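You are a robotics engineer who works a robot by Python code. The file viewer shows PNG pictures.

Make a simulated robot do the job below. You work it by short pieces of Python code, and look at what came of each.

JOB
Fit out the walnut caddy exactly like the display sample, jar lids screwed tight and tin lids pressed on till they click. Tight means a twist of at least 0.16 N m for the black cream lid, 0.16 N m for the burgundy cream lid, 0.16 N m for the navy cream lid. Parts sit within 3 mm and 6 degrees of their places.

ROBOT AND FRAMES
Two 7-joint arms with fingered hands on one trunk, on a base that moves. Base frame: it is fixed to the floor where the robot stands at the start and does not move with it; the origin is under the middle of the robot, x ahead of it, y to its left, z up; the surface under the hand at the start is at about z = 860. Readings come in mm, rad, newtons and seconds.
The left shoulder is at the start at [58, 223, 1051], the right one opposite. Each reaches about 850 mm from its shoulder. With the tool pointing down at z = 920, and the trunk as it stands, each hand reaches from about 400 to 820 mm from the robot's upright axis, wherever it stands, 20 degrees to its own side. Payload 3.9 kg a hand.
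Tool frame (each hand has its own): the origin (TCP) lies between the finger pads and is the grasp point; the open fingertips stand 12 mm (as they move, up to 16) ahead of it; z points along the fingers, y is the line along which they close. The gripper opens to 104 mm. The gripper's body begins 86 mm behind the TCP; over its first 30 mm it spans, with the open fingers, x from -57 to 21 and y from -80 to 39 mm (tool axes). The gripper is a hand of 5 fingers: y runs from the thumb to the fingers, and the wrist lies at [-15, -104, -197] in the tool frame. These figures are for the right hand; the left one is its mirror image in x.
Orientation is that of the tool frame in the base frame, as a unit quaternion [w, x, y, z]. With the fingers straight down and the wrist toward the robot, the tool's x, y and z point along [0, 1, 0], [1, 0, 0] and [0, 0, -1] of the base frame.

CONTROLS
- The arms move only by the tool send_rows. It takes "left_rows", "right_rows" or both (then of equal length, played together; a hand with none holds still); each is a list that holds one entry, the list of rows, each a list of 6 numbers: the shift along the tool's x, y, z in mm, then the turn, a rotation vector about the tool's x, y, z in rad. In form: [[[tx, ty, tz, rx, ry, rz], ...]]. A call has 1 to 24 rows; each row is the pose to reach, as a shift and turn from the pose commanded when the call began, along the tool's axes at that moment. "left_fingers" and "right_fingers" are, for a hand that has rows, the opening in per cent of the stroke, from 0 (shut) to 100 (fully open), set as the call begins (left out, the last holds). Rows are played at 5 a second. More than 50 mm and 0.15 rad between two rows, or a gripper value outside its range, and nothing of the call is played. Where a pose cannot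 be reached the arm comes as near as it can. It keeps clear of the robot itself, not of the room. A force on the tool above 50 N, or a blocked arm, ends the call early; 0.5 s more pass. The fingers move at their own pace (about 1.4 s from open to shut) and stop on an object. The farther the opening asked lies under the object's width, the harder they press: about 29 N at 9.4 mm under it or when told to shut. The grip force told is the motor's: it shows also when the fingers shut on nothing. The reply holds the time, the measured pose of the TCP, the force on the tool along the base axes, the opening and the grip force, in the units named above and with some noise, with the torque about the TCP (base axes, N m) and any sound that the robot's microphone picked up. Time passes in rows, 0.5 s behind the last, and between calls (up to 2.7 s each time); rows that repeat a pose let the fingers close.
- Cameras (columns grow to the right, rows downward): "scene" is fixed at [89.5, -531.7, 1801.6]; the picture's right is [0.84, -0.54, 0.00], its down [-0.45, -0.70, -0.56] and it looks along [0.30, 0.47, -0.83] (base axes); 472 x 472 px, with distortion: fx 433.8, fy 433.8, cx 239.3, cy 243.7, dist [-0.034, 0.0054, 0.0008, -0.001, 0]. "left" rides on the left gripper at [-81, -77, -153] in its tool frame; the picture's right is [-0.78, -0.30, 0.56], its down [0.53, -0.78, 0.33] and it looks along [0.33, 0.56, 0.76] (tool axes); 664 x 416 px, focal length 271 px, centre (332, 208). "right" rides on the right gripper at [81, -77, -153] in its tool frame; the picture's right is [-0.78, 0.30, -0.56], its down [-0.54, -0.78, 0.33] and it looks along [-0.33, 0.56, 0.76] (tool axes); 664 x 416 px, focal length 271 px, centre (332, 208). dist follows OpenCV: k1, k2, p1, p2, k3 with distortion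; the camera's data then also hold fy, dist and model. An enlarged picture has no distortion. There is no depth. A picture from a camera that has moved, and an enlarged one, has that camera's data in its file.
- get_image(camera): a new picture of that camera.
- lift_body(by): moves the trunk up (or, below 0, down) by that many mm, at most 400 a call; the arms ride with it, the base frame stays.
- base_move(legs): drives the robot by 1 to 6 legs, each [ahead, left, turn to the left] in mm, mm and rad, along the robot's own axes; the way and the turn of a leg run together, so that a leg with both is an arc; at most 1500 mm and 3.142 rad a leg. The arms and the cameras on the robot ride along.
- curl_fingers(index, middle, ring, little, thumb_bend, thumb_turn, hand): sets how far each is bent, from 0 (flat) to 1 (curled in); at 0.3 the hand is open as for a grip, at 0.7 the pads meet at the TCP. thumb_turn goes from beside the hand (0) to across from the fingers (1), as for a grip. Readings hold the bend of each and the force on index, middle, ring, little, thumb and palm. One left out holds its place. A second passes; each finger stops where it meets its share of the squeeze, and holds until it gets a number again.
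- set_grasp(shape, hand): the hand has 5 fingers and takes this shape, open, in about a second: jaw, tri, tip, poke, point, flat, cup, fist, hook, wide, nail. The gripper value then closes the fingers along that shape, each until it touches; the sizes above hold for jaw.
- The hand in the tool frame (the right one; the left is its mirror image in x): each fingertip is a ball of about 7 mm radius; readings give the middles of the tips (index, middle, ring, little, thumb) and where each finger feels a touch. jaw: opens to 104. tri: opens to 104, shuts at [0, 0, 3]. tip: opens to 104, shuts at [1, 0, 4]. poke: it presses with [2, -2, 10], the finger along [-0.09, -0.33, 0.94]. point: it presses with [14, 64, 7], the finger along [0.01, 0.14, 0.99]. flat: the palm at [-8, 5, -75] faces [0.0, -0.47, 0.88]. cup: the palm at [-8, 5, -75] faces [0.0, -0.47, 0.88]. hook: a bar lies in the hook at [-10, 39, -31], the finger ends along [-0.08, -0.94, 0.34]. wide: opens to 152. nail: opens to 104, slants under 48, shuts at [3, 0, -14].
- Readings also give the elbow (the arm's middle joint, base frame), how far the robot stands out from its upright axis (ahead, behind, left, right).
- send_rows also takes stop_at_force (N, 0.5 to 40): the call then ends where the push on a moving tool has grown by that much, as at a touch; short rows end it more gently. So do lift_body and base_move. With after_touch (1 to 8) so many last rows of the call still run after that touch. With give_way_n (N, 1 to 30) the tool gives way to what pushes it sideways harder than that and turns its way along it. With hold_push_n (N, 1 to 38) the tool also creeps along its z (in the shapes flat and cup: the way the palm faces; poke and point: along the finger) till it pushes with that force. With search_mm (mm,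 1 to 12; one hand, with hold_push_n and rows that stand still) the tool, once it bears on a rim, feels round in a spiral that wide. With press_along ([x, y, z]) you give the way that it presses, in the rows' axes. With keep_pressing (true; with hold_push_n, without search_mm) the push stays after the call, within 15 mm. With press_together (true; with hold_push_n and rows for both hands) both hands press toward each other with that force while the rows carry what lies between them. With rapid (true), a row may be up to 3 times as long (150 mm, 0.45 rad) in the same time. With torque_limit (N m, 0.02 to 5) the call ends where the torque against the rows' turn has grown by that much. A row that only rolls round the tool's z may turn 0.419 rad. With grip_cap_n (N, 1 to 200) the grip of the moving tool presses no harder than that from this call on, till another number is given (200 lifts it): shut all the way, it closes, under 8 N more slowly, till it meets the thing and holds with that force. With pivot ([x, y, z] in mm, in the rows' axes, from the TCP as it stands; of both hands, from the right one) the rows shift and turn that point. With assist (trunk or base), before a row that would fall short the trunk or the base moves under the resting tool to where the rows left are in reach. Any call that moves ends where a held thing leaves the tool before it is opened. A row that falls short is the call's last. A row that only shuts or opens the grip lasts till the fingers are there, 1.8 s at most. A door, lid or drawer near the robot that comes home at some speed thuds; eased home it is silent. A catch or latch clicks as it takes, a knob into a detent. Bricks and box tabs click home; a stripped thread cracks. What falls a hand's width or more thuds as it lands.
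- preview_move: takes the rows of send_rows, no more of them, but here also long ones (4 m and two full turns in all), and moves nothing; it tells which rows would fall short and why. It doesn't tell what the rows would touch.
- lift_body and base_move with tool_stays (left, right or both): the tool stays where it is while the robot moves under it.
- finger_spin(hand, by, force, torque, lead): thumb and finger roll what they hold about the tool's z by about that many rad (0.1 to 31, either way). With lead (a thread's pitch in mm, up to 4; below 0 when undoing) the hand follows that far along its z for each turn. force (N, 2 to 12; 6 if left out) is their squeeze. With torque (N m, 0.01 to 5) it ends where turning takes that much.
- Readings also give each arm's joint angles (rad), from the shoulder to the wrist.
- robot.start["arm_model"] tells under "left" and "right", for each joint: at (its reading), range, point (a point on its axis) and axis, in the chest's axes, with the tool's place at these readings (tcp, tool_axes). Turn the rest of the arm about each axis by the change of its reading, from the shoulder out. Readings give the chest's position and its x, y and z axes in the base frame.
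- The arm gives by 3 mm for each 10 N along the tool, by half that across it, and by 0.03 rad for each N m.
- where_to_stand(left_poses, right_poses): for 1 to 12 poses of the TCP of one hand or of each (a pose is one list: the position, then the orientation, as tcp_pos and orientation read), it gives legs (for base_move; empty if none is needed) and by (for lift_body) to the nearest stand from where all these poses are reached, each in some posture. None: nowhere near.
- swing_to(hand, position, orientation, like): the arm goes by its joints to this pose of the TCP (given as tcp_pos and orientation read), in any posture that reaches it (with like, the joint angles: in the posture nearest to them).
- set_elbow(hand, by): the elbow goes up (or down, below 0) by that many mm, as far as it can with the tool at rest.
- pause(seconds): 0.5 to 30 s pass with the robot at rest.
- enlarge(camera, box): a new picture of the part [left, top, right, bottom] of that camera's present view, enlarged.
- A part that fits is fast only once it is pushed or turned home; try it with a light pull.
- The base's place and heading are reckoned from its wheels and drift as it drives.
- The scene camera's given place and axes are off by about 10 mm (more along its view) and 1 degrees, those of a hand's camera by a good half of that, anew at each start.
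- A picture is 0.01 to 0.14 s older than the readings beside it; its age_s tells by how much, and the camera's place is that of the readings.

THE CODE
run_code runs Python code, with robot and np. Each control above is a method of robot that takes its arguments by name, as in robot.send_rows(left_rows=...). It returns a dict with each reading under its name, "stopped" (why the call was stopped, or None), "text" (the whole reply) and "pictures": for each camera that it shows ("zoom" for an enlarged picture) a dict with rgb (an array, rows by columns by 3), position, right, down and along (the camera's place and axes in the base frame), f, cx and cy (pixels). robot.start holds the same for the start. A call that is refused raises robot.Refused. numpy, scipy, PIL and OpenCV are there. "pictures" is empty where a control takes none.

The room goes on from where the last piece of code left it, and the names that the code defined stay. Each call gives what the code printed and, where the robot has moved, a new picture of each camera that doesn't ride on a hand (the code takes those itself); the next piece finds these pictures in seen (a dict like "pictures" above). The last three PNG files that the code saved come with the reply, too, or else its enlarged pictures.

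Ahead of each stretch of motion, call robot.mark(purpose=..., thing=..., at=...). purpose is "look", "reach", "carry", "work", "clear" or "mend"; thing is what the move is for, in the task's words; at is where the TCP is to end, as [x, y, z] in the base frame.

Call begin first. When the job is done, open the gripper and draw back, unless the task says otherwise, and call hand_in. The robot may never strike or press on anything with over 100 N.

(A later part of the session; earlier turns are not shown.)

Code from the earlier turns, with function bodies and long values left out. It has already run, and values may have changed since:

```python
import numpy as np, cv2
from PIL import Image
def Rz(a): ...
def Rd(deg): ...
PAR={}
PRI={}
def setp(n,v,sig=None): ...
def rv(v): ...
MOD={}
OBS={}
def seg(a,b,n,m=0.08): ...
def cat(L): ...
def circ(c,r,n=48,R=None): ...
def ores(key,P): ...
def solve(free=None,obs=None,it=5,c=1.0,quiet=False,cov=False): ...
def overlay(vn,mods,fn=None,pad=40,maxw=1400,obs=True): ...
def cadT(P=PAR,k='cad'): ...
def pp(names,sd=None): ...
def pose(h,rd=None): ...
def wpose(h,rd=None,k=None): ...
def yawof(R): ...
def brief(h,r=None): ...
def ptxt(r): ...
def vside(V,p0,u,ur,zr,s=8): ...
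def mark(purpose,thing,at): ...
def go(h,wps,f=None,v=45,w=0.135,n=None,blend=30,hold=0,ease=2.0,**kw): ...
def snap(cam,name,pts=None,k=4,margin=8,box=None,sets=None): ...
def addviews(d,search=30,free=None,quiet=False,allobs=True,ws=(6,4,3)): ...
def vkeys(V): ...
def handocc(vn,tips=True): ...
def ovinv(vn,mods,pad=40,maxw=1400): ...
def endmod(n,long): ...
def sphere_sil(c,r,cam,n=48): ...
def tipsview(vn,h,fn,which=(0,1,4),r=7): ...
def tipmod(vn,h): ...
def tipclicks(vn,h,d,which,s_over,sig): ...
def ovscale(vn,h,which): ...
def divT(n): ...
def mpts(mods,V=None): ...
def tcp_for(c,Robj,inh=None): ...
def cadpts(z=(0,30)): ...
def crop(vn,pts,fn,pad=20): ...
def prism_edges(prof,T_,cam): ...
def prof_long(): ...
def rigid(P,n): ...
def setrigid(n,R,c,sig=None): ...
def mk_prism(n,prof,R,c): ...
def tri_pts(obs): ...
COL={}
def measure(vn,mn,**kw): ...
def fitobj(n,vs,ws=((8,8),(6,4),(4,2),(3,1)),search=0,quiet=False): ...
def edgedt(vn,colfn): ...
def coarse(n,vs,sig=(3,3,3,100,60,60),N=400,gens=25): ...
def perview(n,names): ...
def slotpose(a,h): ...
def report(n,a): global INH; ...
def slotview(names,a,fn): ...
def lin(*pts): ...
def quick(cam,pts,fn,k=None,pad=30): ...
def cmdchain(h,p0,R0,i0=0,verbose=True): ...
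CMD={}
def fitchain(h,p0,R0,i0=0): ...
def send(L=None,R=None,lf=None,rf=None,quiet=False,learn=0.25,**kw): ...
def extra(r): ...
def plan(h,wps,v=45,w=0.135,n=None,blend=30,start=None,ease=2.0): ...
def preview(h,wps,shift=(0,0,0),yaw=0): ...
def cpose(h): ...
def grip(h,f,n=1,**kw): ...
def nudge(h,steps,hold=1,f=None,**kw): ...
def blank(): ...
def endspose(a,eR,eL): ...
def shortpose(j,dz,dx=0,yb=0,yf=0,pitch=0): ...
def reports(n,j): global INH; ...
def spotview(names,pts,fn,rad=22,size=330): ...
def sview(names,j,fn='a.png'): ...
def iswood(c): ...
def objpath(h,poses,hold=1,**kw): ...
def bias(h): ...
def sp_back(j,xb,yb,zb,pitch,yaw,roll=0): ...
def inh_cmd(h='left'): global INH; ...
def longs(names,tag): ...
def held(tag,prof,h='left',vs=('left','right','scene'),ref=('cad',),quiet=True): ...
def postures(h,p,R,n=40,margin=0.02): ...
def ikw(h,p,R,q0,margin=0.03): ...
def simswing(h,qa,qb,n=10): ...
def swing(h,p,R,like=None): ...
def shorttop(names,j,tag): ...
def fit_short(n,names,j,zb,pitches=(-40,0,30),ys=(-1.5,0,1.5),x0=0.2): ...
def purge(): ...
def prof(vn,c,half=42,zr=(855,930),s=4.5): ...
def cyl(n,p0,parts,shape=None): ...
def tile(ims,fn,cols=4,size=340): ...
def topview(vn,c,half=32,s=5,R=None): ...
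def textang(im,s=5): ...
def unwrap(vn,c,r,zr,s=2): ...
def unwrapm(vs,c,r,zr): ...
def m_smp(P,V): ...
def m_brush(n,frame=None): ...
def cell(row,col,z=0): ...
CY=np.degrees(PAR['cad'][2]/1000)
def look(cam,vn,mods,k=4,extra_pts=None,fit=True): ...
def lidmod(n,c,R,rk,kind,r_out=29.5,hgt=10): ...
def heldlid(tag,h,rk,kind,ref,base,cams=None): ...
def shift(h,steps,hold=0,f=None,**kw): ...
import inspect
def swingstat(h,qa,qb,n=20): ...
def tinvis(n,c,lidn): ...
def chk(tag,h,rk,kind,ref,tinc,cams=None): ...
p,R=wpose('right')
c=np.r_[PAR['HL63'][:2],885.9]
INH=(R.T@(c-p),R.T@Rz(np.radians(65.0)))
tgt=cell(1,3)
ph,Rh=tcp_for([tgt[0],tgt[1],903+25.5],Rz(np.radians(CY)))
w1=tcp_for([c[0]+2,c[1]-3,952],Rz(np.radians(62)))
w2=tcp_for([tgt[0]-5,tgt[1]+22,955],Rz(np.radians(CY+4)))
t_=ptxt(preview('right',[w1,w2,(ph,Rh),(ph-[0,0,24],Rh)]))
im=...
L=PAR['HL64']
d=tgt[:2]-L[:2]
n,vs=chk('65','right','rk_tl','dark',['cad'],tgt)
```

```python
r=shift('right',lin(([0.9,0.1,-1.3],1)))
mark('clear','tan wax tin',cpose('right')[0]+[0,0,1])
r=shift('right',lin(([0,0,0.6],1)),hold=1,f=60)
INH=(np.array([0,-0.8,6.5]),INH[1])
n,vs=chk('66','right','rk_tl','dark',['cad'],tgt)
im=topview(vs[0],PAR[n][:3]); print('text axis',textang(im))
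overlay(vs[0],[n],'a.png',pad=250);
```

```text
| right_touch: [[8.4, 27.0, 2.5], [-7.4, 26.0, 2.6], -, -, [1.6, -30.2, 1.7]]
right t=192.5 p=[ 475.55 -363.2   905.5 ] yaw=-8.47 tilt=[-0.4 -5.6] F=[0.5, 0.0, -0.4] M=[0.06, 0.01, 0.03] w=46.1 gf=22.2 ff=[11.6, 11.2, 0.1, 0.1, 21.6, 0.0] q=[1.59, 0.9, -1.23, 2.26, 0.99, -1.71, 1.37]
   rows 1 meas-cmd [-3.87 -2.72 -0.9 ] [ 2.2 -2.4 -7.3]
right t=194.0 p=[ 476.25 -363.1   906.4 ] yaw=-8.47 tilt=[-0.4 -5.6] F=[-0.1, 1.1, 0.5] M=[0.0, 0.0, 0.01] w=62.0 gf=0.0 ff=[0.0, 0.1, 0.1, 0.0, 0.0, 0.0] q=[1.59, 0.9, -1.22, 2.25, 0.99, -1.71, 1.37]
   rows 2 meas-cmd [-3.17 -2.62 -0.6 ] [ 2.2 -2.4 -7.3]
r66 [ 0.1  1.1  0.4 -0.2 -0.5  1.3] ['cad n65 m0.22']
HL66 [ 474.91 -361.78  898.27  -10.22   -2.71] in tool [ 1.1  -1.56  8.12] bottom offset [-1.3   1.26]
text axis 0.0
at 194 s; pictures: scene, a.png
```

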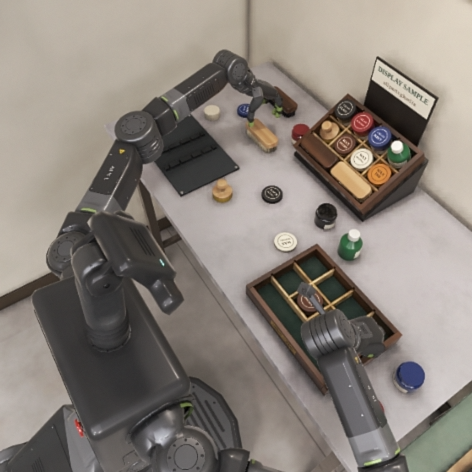

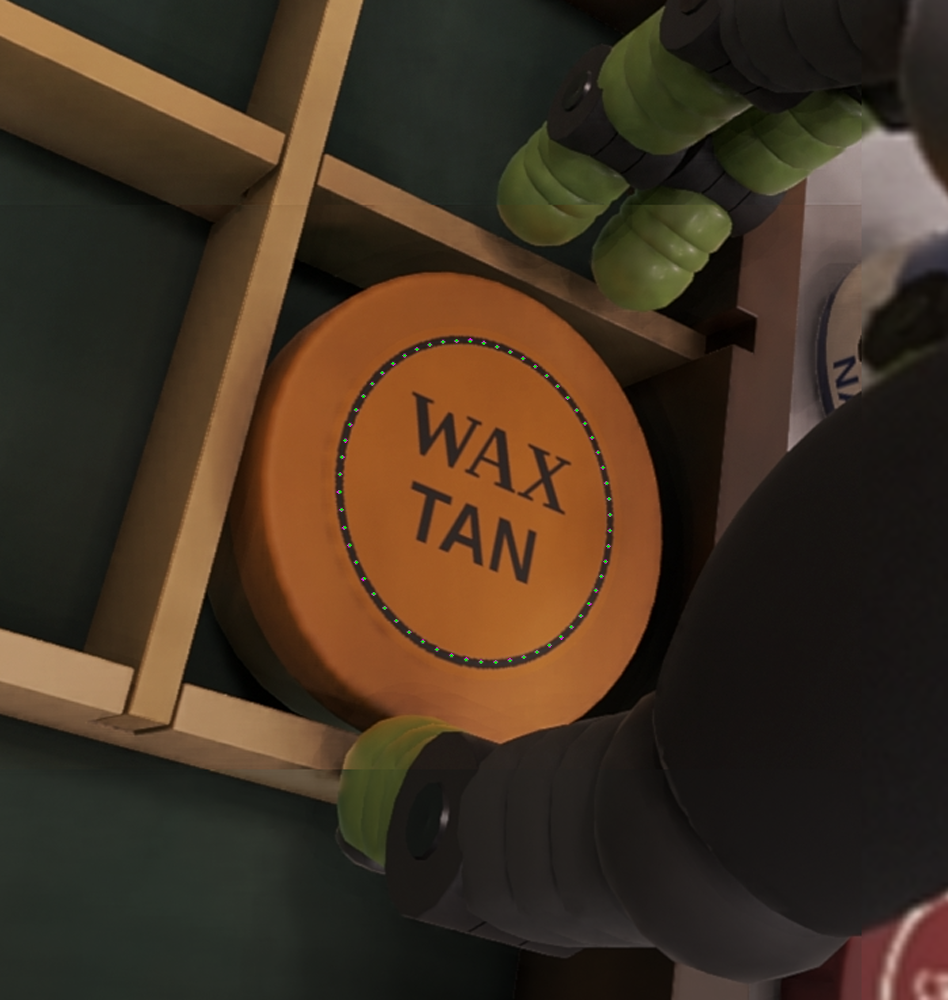

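```python
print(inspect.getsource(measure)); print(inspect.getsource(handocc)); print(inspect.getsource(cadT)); pp(['cads','dls','dss','cad'])
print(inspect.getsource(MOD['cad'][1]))
```

```text
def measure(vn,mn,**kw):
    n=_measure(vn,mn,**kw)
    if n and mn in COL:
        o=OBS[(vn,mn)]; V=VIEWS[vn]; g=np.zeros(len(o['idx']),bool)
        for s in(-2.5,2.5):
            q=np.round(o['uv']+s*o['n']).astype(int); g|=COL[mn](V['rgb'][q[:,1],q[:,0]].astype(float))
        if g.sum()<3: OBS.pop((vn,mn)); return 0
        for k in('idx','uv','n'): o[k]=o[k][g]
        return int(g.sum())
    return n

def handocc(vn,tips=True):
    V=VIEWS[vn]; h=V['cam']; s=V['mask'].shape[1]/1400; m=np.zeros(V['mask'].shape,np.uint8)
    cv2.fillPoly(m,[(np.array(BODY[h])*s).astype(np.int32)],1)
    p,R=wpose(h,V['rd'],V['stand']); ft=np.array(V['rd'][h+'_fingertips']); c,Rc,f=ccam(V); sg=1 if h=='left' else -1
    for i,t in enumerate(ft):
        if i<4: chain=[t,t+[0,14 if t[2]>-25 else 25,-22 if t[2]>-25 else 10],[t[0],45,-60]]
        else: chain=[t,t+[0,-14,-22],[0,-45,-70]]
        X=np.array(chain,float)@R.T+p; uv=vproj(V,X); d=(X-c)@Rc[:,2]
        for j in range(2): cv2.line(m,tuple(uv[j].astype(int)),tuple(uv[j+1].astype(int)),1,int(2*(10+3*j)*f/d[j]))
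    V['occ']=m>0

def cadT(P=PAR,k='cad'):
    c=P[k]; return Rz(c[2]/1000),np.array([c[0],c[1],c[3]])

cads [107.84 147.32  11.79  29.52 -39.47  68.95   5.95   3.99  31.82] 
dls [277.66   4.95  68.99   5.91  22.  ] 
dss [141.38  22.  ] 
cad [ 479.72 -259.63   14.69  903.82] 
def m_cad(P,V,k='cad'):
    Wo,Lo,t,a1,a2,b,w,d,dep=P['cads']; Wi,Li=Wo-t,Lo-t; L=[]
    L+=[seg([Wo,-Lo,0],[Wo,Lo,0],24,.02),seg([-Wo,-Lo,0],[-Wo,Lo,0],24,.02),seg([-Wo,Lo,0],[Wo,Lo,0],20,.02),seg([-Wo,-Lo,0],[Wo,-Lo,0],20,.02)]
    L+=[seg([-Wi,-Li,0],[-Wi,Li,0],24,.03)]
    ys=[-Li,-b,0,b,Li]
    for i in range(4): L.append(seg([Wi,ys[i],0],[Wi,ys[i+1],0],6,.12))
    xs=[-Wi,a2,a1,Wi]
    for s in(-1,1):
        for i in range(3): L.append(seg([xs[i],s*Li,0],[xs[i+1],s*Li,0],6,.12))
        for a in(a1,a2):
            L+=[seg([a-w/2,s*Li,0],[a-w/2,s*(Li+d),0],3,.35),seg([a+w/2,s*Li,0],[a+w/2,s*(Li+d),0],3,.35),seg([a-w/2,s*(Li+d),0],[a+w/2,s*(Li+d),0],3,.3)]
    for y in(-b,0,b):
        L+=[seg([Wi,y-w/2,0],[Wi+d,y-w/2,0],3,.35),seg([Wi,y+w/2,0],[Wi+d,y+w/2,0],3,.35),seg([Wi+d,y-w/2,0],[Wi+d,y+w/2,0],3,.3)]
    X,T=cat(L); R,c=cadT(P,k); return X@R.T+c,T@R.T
at 194 s; pictures: none, as the robot has not moved
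```

```python
setp('dvz',[-9.8,4.95],[0.5,0.2])
def m_div(P,V):
    Wo,Lo,t,a1,a2,b,w,d,dep=P['cads']; z,th=P['dvz']; Wi,Li=Wo-t,Lo-t; L=[]; ys=[-Li,-b,0,b,Li]
    for s in(-1,1):
        for a in(a1,a2):
            for i in range(4): L.append(seg([a+s*th/2,ys[i],z],[a+s*th/2,ys[i+1],z],6,.12))
        for y in(-b,0,b):
            L+=[seg([a2,y+s*th/2,z],[a1,y+s*th/2,z],6,.12),seg([a1,y+s*th/2,z],[Wi,y+s*th/2,z],6,.12)]
    X,T=cat(L); R,c=cadT(P); return X@R.T+c,T@R.T
MOD['div']=(['cad','cads','dvz'],m_div,'edge')
def wood(c): return (c[:,0]>120)&(c[:,1]>0.6*c[:,0])&(c[:,1]<0.88*c[:,0])&(c[:,2]>0.38*c[:,0])&(c[:,2]<0.7*c[:,0])
COL['div']=wood
def refit(vn,mods):
    pr=[(vn,m) for m in mods]
    for w,c in((5,3),(4,1.5),(3,1)):
        for v,m in pr: measure(v,m,w=w)
        solve(free=['v_'+vn],obs=pr,it=5,c=c,quiet=True)
    print(vn,PAR['v_'+vn].round(1),['%s n%d m%.2f'%(m,len(OBS[(v,m)]['idx']),np.median(np.abs(ores((v,m),PAR)))) for v,m in pr if (v,m) in OBS])
snap('right','r67',np.r_[mpts(['cad']),circ(tgt,40,12)[0]],k=4); handocc('r67')
refit('r67',['cad','div'])
lidmod('Ftan',[475,-362,899.6],None,'rk_tl','dark'); PRI['Ftan']=(np.array([475,-362,899.6,0,0]),np.array([100,100,0.15,3,3.]))
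sd=fitobj('Ftan',['r67'],search=15); pp(['Ftan'],sd); print(PAR['Ftan'][:2]-tgt[:2])
overlay('r67',['Ftan','div','cad'],'a.png',pad=30);
```

```text
r67 [ 0.2  0.3  0.4  2.2 -0.4  2.9] ['cad n65 m0.37', 'div n106 m0.54']
r67/Ftan n60 m0.33
Ftan [ 474.63 -361.23  899.43    0.93    3.39] +-[0.06 0.08 0.13 2.4  2.52]
[-1.608  1.912]
at 194 s; pictures: a.png
```

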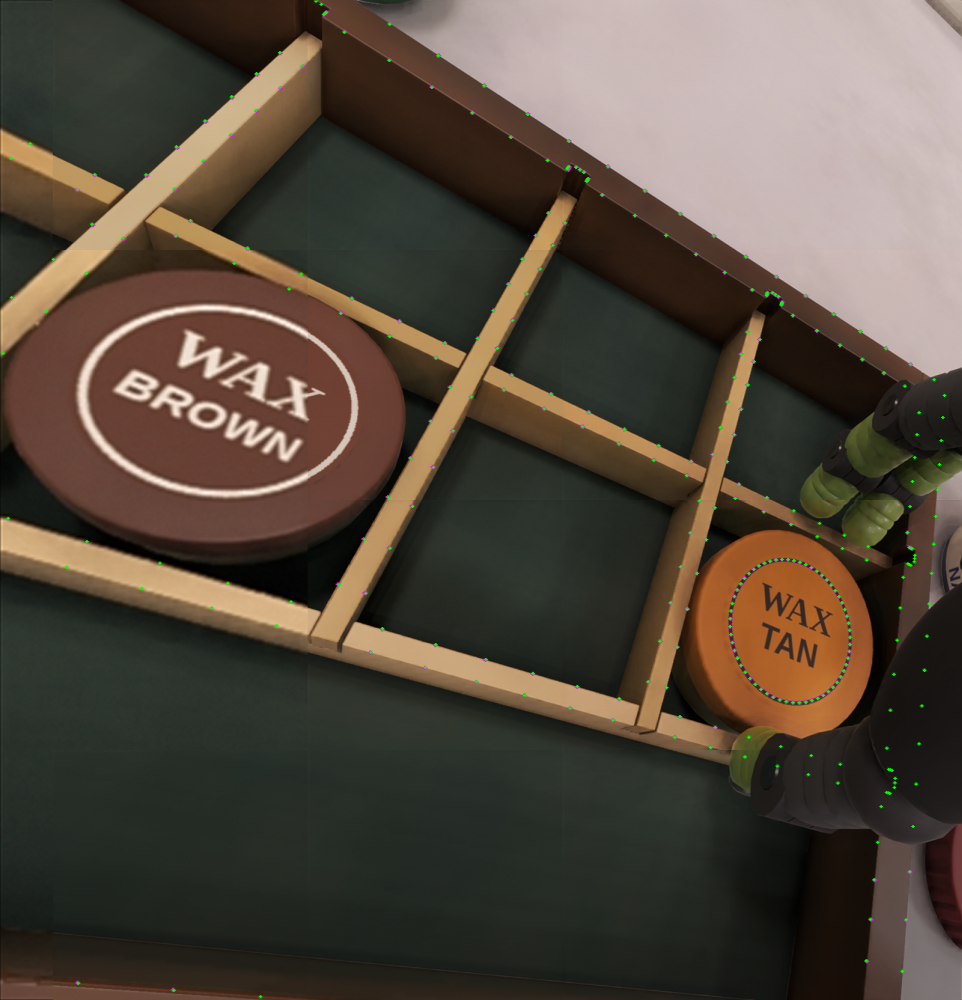

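```python
mark('mend','tan wax tin',cpose('right')[0]+[1,-2,-1])
r=shift('right',lin(([0,0.8,-0.8],1)),hold=3,f=40,grip_cap_n=4)
def fin(tag,h,name,c0,rk,kind,z,cams=None,ref=('cad','div'),quiet=False):
    vs=[]
    for cam in cams or (h,):
        vn=cam[0]+tag
        if cam=='scene': snap(cam,vn,circ(np.r_[c0[:2],z],40,12)[0],k=6)
        else:
            snap(cam,vn,np.r_[mpts(['cad']),circ(np.r_[c0[:2],z],40,12)[0]],k=4); handocc(vn); refit(vn,list(ref))
        vs.append(vn)
    n=name+tag; lidmod(n,np.r_[c0[:2],z],None,rk,kind); PRI[n]=(np.r_[c0[:2],z,0,0],np.array([100,100,0.2 if len(vs)==1 and cams!=('scene',) else 5,5,5.]))
    fitobj(n,vs,search=15,quiet=True); print(n,PAR[n].round(2),'offset',(PAR[n][:2]-c0[:2]).round(2)); return n,vs
n,vs=fin('68','right','Ftan',tgt,'rk_tl','dark',899.5)
overlay(vs[0],[n],'a.png',pad=250);
```

```text
| right_mean force: [-0.33, 0.07, 1.89]
  | right_touch: [[6.9, 28.8, 8.1], [-8.0, 28.9, 7.6], -, -, [0.4, -28.7, 8.3]]
right t=195.2 p=[ 476.55 -361.9   907.8 ] yaw=-8.47 tilt=[-0.4 -5.6] F=[-0.4, -0.3, 2.8] M=[0.0, -0.03, -0.06] w=50.7 gf=3.8 ff=[1.6, 1.1, 0.0, 0.0, 3.1, 0.0] q=[1.59, 0.9, -1.23, 2.25, 0.99, -1.71, 1.37]
   rows 4 meas-cmd [-2.86 -2.22  1.6 ] [ 2.2 -2.4 -7.3]
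r68 [ 0.1  0.  -0.7  1.1  0.9  2.5] ['cad n62 m0.38', 'div n108 m0.51']
Ftan68 [ 478.37 -361.2   899.31    2.82    5.2 ] offset [2.14 1.94]
at 195 s; pictures: scene, a.png
```

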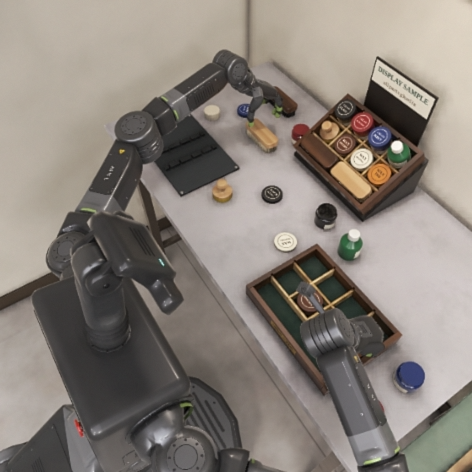

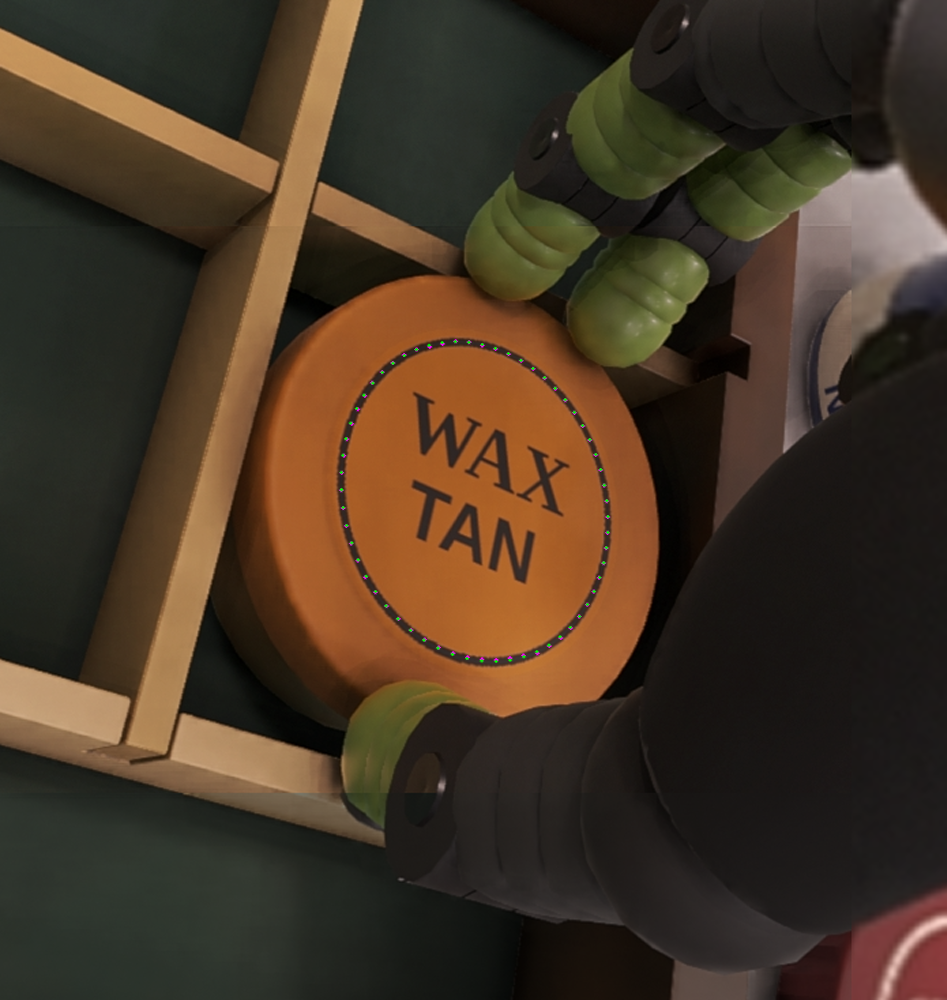

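```python
r=shift('right',lin(([-2.3,-2.6,0],3)),hold=1)
n,vs=fin('69','right','Ftan',tgt,'rk_tl','dark',899.5)
overlay(vs[0],[n],'a.png',pad=250);
```

```text
| right_touch: [[8.6, 29.3, 9.8], [-8.2, 29.1, 8.1], -, -, [0.2, -27.4, 7.5]]
right t=196.1 p=[ 474.45 -363.8   907.7 ] yaw=-8.47 tilt=[-0.6 -8.5] F=[1.1, 0.4, 3.3] M=[0.01, -0.03, 0.0] w=50.2 gf=3.9 ff=[1.8, 1.4, 0.0, 0.1, 2.1, 0.0] q=[1.59, 0.91, -1.22, 2.26, 0.99, -1.71, 1.37]
   rows 4 meas-cmd [-2.67 -1.52  1.5 ] [ 2.  -5.2 -7.3]
r69 [-0.4 -0.4 -0.2  1.5  1.4  3. ] ['cad n70 m0.46', 'div n105 m0.50']
Ftan69 [ 476.6  -362.95  899.34    3.57    3.99] offset [0.36 0.19]
at 196 s; pictures: scene, a.png
```

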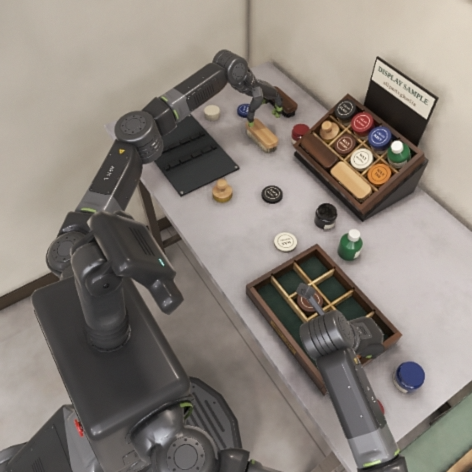

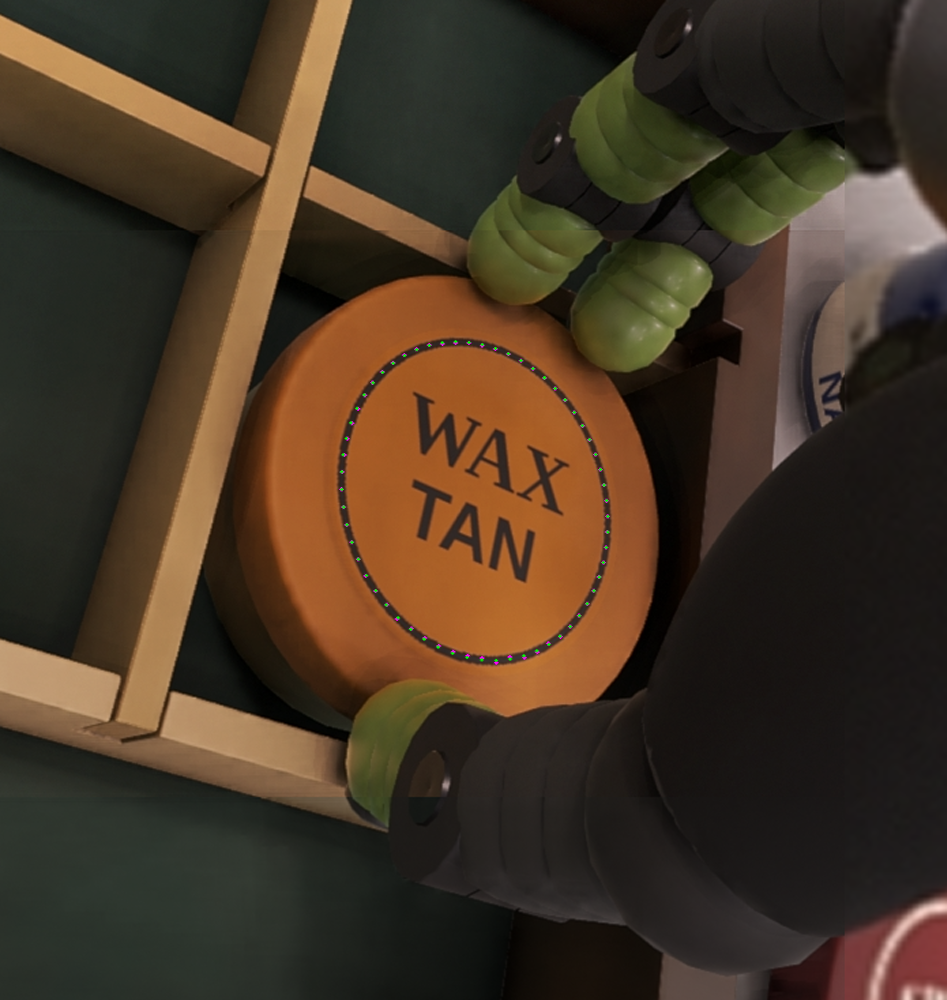

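```python
Rg=Rd(-20); cj=PAR['Jnavy'].copy(); pg=np.r_[cj+1.5*Rg[:2,1],906.5]
p0,R0=cpose('right')
wp=[(p0+[0,0,55],R0),(pg+[0,8,52],Rg),(pg+[0,0,25],Rg)]
print(ptxt(preview('right',wp+[(pg,Rg),(pg+[0,0,60],Rg),([544,-293,970],Rd(40)),([544,-293,920],Rd(40))])))
mark('clear','tan wax tin',p0+[0,0,10])
r=shift('right',lin(([0,0,1.5],1),([0,0,8],1)),f=64)
mark('reach','navy cream jar',pg)
r=go('right',wp,hold=1,learn=0.6)
look('right','r70',['cad','Jnavy'],k=4)
overlay('r70',['Jnavy'],'a.png',pad=250);
n,vs=fin('70','right','Ftan',tgt,'rk_tl','dark',899.5,cams=('scene',))
Image.fromarray(cv2.resize(unwrapm(['r70','s70'][:1],PAR['Jnavy'],28.3,(861,897)),None,fx=2,fy=2)).save('b.png')
```

```text
every row is in reach
right t=197.0 p=[ 473.65 -364.3   913.6 ] yaw=-8.47 tilt=[-0.4 -5.6] F=[-0.5, -0.1, 0.4] M=[-0.03, 0.01, -0.02] w=63.7 gf=0.0 ff=[0.0, 0.0, 0.1, 0.1, 0.0, 0.0] q=[1.6, 0.9, -1.21, 2.26, 1.01, -1.73, 1.36]
   rows 2 meas-cmd [-3.47 -2.02 -0.6 ] [ 2.2 -2.4 -7.3]
right t=198.9 p=[ 542.97 -482.64  931.3 ] yaw=-20.40 tilt=[0.5 2.8] F=[-0.4, -0.9, 0.5] M=[0.0, 0.03, 0.0] w=67.5 gf=0.0 ff=[0.0, 0.0, 0.0, 0.0, 0.0, 0.1] q=[1.6, 1.06, -1.17, 1.96, 1.02, -1.62, 1.15]
   rows 8 meas-cmd [-2.57 -3.44 -0.2 ] [ 0.5  2.8 -7. ]
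r70 [ 0.7  0.6  0.4 -2.3 -0.8  1.8] ['cad n55 m0.38', 'Jnavy n80 m0.45']
Ftan70 [ 475.79 -363.35  899.92   -0.     -0.03] offset [-0.44 -0.21]
at 199 s; pictures: scene, a.png, b.png
```

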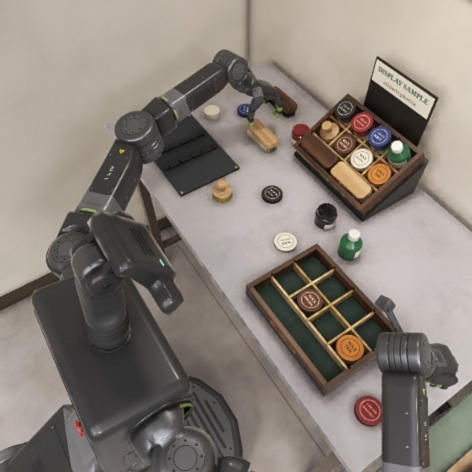

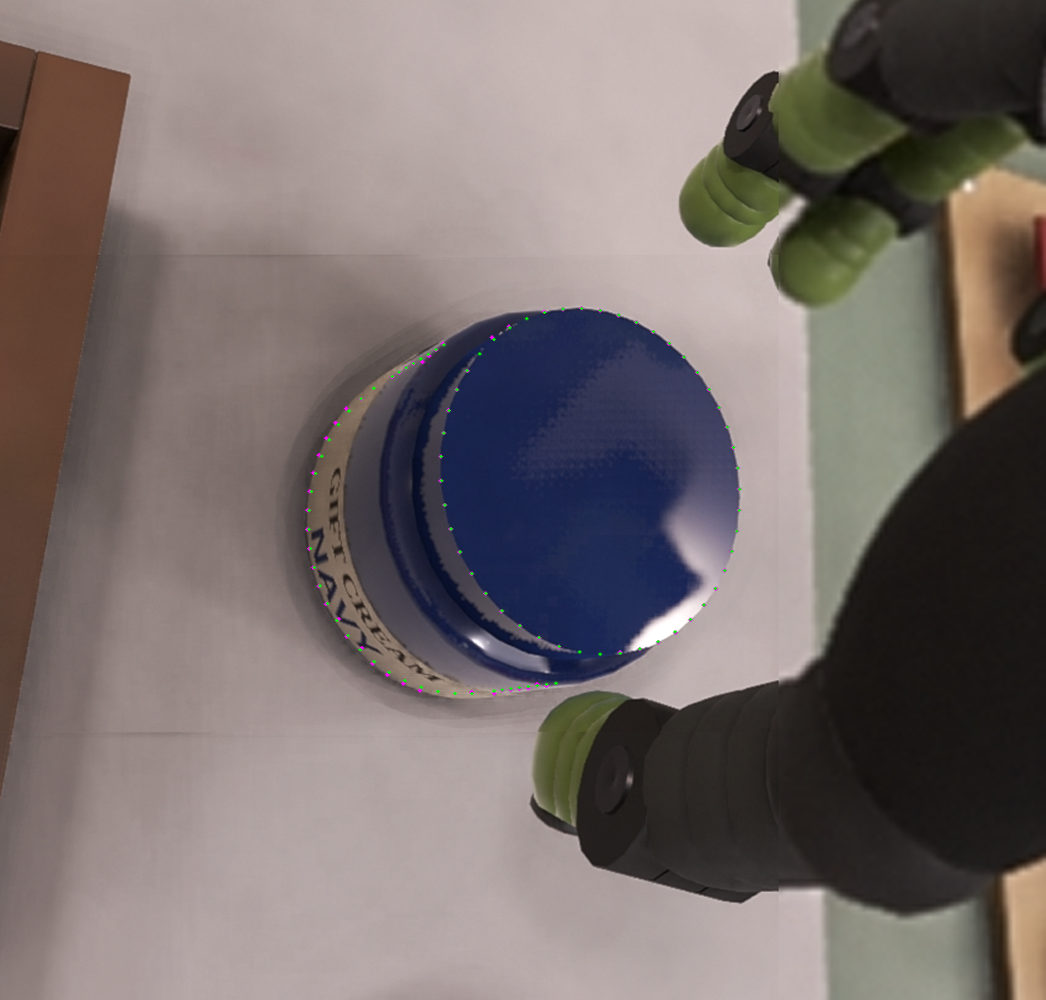

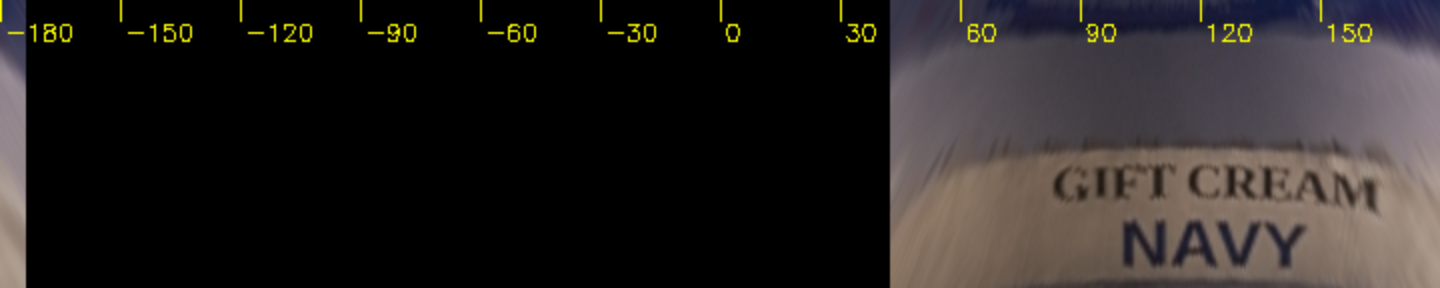

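```python
def resync(h):
    """take the present tracking error into the commanded pose"""
    CMD[h]=pose(h)
resync('right')
r=go('right',[(pg,Rg)],v=14,hold=0,learn=0)
r=grip('right',0,3,grip_cap_n=12)
look('right','r71',['cad'],k=4,extra_pts=mpts(['Jnavy']))
cyl('JH71',cj,[('t','jneck'),('b','jbody')])
sd=fitobj('JH71',['r71'],search=20); pp(['JH71'],sd)
p,R=wpose('right'); print(R.T@(np.r_[PAR['JH71'],907.9]-p))
overlay('r71',['JH71'],'a.png',pad=150);
```

```text
right t=200.0 p=[ 543.28 -478.74  905.1 ] yaw=-19.83 tilt=[-4.9 -3.4] F=[0.2, -0.2, 0.5] M=[-0.03, 0.0, -0.04] w=67.5 gf=0.0 ff=[0.0, 0.1, 0.1, 0.1, 0.0, 0.0] q=[1.55, 1.06, -1.19, 1.98, 0.96, -1.58, 1.18]
   rows 4 meas-cmd [-2.27  0.46 -1.4 ] [-4.9 -3.4  3. ]
  | right_touch: [[7.1, 22.3, 3.7], [-5.8, 23.6, 7.6], -, -, [-1.0, -28.1, 2.1]]
right t=202.0 p=[ 543.08 -478.64  905.1 ] yaw=-19.83 tilt=[-4.9 -3.4] F=[-0.2, 0.7, 0.9] M=[-0.02, 0.0, -0.03] w=43.9 gf=12.0 ff=[5.4, 6.4, 0.1, 0.0, 11.7, 0.1] q=[1.55, 1.06, -1.19, 1.98, 0.96, -1.58, 1.18]
   rows 3 meas-cmd [-2.47  0.56 -1.4 ] [-4.9 -3.4  3. ]
r71 [-0.4 -0.8 -0.8 -1.1  0.4 -1. ] ['cad n54 m0.39']
r71/JH71 n36 m1.11
JH71 [ 542.89 -478.38] +-[0.09 0.05]
[ 0.173 -0.248 -2.802]
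at 202 s; pictures: scene, a.png
```

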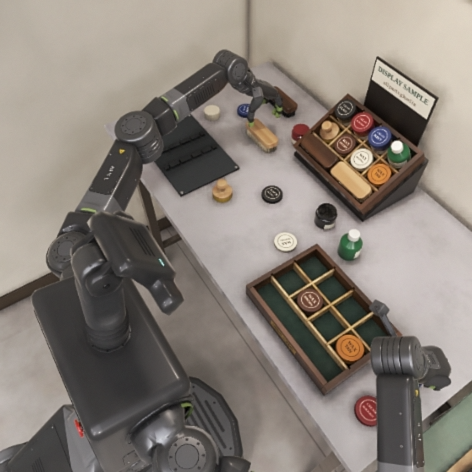

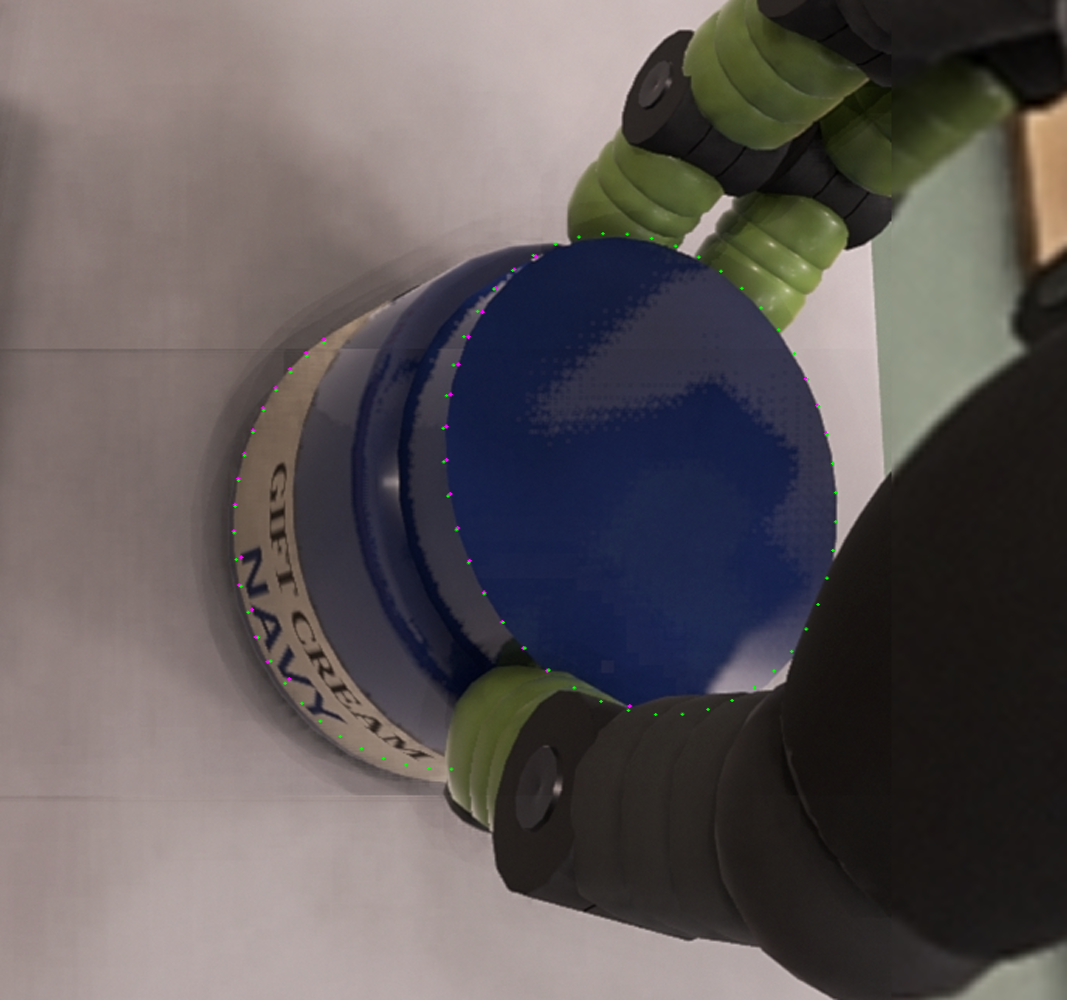

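```python
brief('right'); brief('left')
im=unwrapm(['r71'],PAR['JH71'],28.3,(861,897)); Image.fromarray(cv2.resize(im,None,fx=2,fy=2)).save('a.png')
p,R=wpose('right'); cJ=np.r_[PAR['JH71']+[-0.3,-0.2],907.9]
INH=(R.T@(cJ-p),R.T@Rz(np.radians(123.5)))
tgt=cell(0,2); Ro=Rz(np.radians(180+CY))
ph,Rh=tcp_for([tgt[0],tgt[1],901+47.6],Ro)
w1=tcp_for([cJ[0],cJ[1]+2,972],Rz(np.radians(126))); w2=tcp_for([tgt[0],tgt[1]-18,974],Rz(np.radians(177)))
print(ph,yawof(Rh),ptxt(preview('right',[w1,w2,(ph,Rh),(ph-[0,0,30],Rh)])))
```

```text
right t=202.0 p=[ 543.08 -478.64  905.1 ] yaw=-19.83 tilt=[-4.9 -3.4] F=[-0.2, 0.7, 0.9] M=[-0.02, 0.0, -0.03] w=43.9 gf=12.0 ff=[5.4, 6.4, 0.1, 0.0, 11.7, 0.1] q=[1.55, 1.06, -1.19, 1.98, 0.96, -1.58, 1.18]
left t=202.0 p=[710.46 306.35 954.4 ] yaw=-0.52 tilt=[-2.8  2.8] F=[0.5, 0.1, -0.3] M=[0.0, -0.04, 0.0] w=75.1 gf=0.1 ff=[0.0, 0.1, 0.1, 0.0, 0.0, 0.1] q=[1.92, 0.76, -1.63, 0.62, 1.7, -1.09, -0.18]
[ 544.528 -292.813  945.8  ] 37.515862735105436 every row is in reach
at 202 s; pictures: scene, a.png
```

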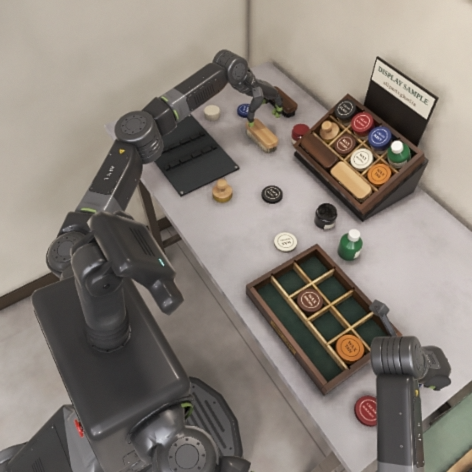

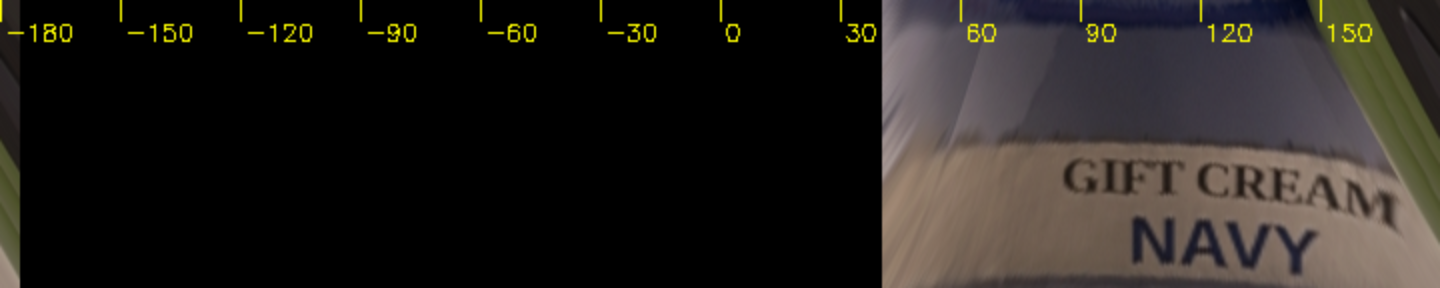

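```python
mark('carry','navy cream jar',ph-[0,0,27])
r=go('right',[w1,w2,(ph,Rh)],hold=1,v=40,ease=2.5,learn=0)
def heldjar(tag,h,cams=None,ref=('cad','div')):
    p,R=wpose(h); c=p+R@INH[0]; n='HJ'+tag; vs=[]
    setp(n,np.r_[c,0,0],[1e3,1e3,0.5,6,6])
    MOD[n]=([n],lambda P,V:circ(P[n][:3],P['jneck'][0],60,rv([P[n][3]/1000,P[n][4]/1000,0])),'edge')
    for cam in cams or (h,):
        vn=cam[0]+tag; X=np.r_[circ(c,34,24)[0],circ(c-[0,0,48],34,24)[0]]
        if cam=='scene': snap(cam,vn,X,k=6)
        else: snap(cam,vn,np.r_[X,mpts(['cad'])],k=4); handocc(vn); refit(vn,list(ref))
        vs.append(vn)
    fitobj(n,vs,search=12,ws=((6,4),(4,2),(3,1))); print(n,PAR[n].round(2),'in tool',(R.T@(PAR[n][:3]-p)).round(2),'offset',(PAR[n][:2]-tgt[:2]).round(2)); return n,vs
n,vs=heldjar('72','right')
overlay(vs[0],[n],'a.png',pad=300);
```

```text
| right_touch: [[6.8, 22.7, 3.4], [-6.7, 22.9, 4.9], -, -, [-0.9, -27.1, 3.1]]
right t=204.8 p=[ 542.69 -292.34  945.5 ] yaw=37.60 tilt=[ 1.8 -9.8] F=[-0.3, 0.4, -1.4] M=[0.01, 0.0, 0.04] w=42.5 gf=11.3 ff=[5.4, 5.7, 0.0, 0.0, 10.9, 0.0] q=[1.61, 0.75, -1.14, 1.86, 1.31, -1.33, 0.42]
   rows 13 meas-cmd [-1.84  0.47 -0.3 ] [ 1.6 -3.8  1.5]
r72 [1.  0.1 0.4 1.1 0.2 0.8] ['cad n103 m0.38', 'div n132 m0.60']
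r72/HJ72 n21 m0.30
HJ72 [ 542.18 -293.96  948.03    1.35    7.31] in tool [-0.98 -1.37 -2.54] offset [-2.04 -0.78]
at 205 s; pictures: scene, a.png
```

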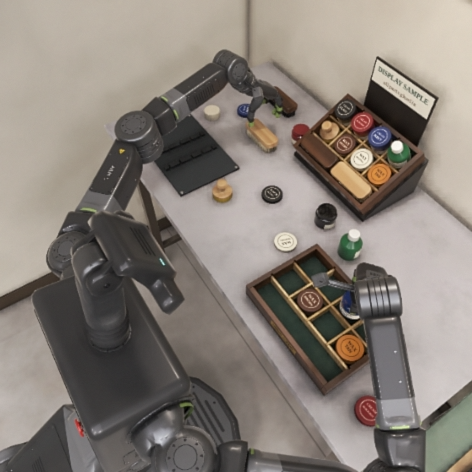

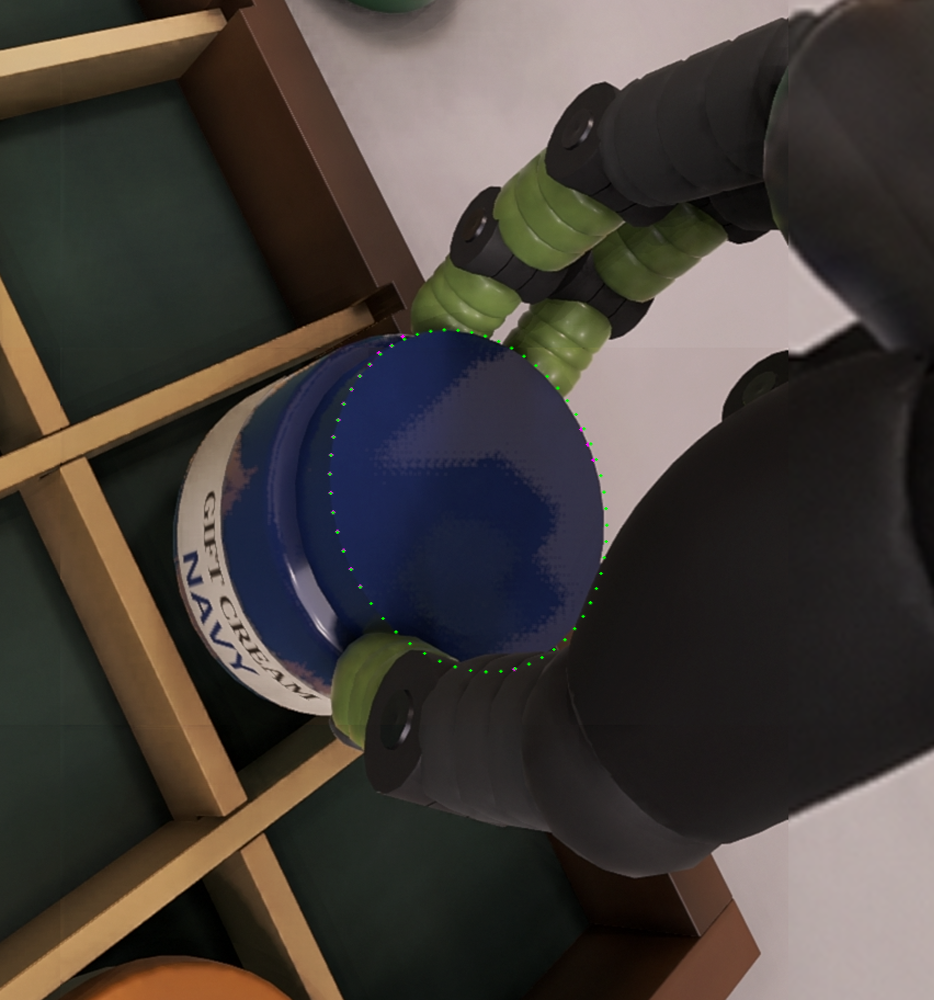

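```python
r=shift('right',lin(([1.7,0.6,-8,0,3,0],2),([1.7,0.6,-28,-1,4,0],5)),hold=0,stop_at_force=3)
n,vs=heldjar('73','right')
im=unwrapm(vs,PAR[n][:2],28.3,(875,911))
overlay(vs[0],[n],'a.png',pad=300); Image.fromarray(cv2.resize(im,None,fx=2,fy=2)).save('b.png')
```

```text
| right_touch: [[6.4, 22.2, 3.7], [-6.6, 23.3, 6.2], -, -, [0.8, -26.9, 3.2]]
right t=206.6 p=[ 545.09 -290.94  918.8 ] yaw=37.50 tilt=[ 1.8 -9.8] F=[-0.2, 0.1, -0.2] M=[0.01, -0.01, 0.02] w=42.4 gf=11.8 ff=[5.6, 6.2, 0.1, 0.1, 11.3, 0.1] q=[1.56, 0.76, -1.16, 1.87, 1.27, -1.29, 0.42]
   rows 7 meas-cmd [-1.14  1.27  1.  ] [ 2.6 -7.8 -0.3]
r73 [-0.  -0.2 -0.5 -0.5 -1.4  2.3] ['cad n87 m0.35', 'div n112 m0.71']
r73/HJ73 n21 m1.47
HJ73 [ 545.05 -291.13  921.93    0.02   -7.19] in tool [-0.13 -0.12 -3.13] offset [0.83 2.06]
at 207 s; pictures: scene, a.png, b.png
```

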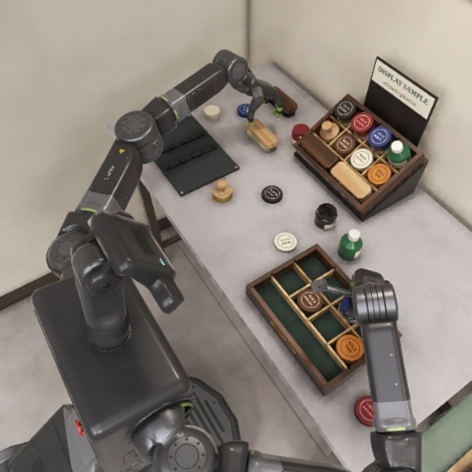

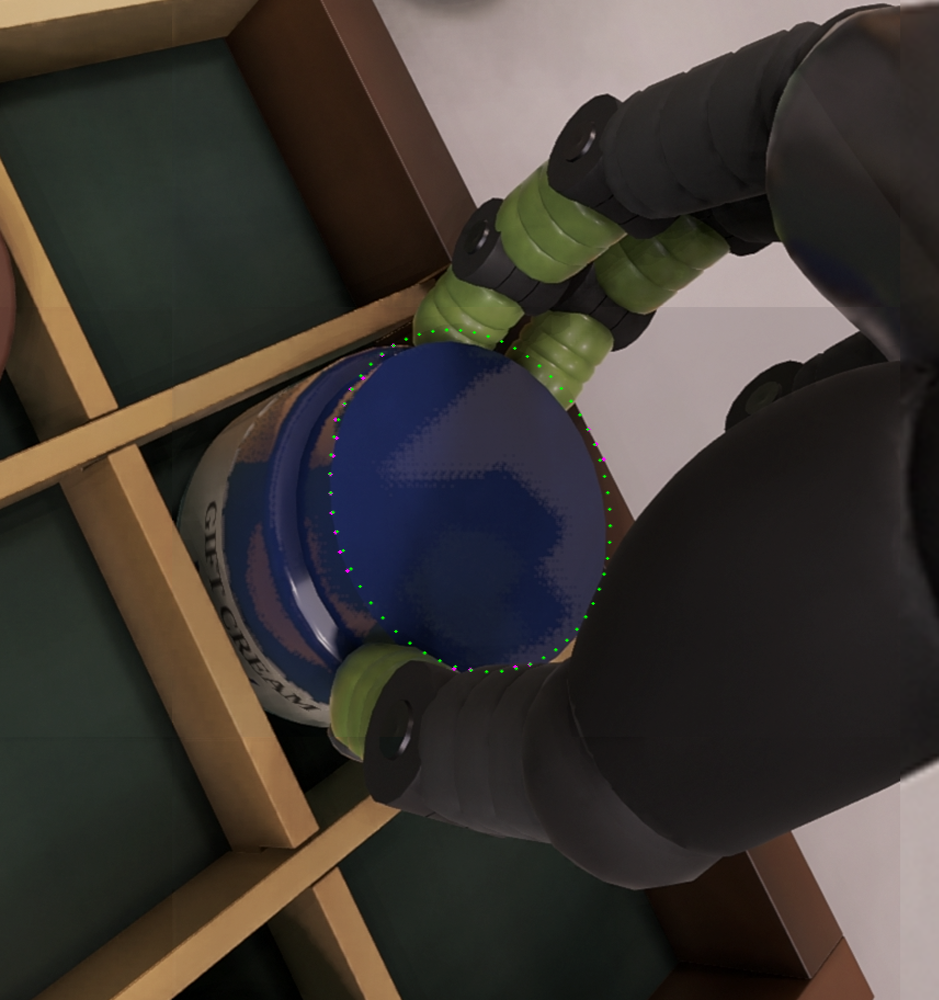

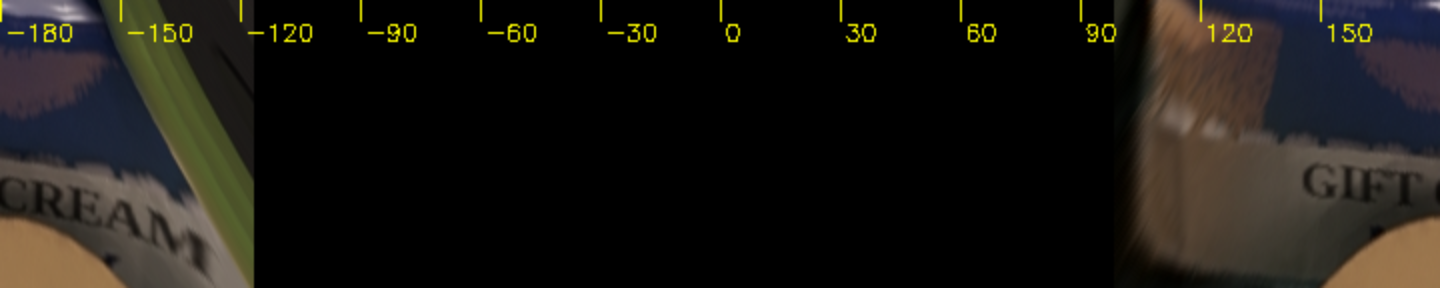

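```python
p0,R0=cpose('right')
wp=[(p0+[0,-3,55],R0),([470,-530,1020],Rd(30))]
print(ptxt(preview('right',wp)))
mark('clear','navy cream jar',[470,-530,1020])
r=shift('right',lin(([0,0,-0.5],1)),hold=1,f=58)
r=go('right',wp,v=45,blend=40,learn=0.5)
snap('scene','s74',np.r_[mpts(['cad','Blight','Bdark'])],k=6)
n='FJ74'; setp(n,np.r_[tgt[:2],921.5,0,0],[1e3,1e3,0.3,2,2]); MOD[n]=([n],lambda P,V,n=n:circ(P[n][:3],P['jneck'][0],60,rv([P[n][3]/1000,P[n][4]/1000,0])),'edge')
fitobj(n,['s74'],search=12,ws=((6,4),(4,2),(3,1))); print(PAR[n],PAR[n][:2]-tgt[:2])
overlay('s74',[n],'a.png',pad=150); crop('s74',mpts(['Blight','Bdark']),'b.png',pad=60);
```

```text
every row is in reach
right t=208.2 p=[ 544.69 -289.54  917.6 ] yaw=37.50 tilt=[ 1.8 -9.8] F=[-0.1, -0.6, 0.6] M=[-0.02, 0.0, 0.0] w=60.9 gf=0.1 ff=[0.0, 0.0, 0.0, 0.0, 0.1, 0.1] q=[1.56, 0.76, -1.16, 1.87, 1.26, -1.29, 0.42]
   rows 2 meas-cmd [-1.54  2.67  0.3 ] [ 2.6 -7.8 -0.3]
right t=211.1 p=[ 470.95 -527.2  1020.7 ] yaw=30.38 tilt=[-3.  -5.2] F=[-0.8, -0.2, 0.4] M=[0.03, 0.01, -0.05] w=60.9 gf=0.0 ff=[0.1, 0.1, 0.0, 0.0, 0.1, 0.0] q=[1.62, 1.33, -0.89, 1.87, 1.7, -1.47, 0.04]
   rows 9 meas-cmd [0.94 2.8  0.7 ] [-3.  -5.2  6.5]
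s74/FJ74 n60 m0.14
[ 543.992 -293.048  921.546    0.12    -0.396] [-0.223  0.14 ]
at 211 s; pictures: scene, a.png, b.png
```

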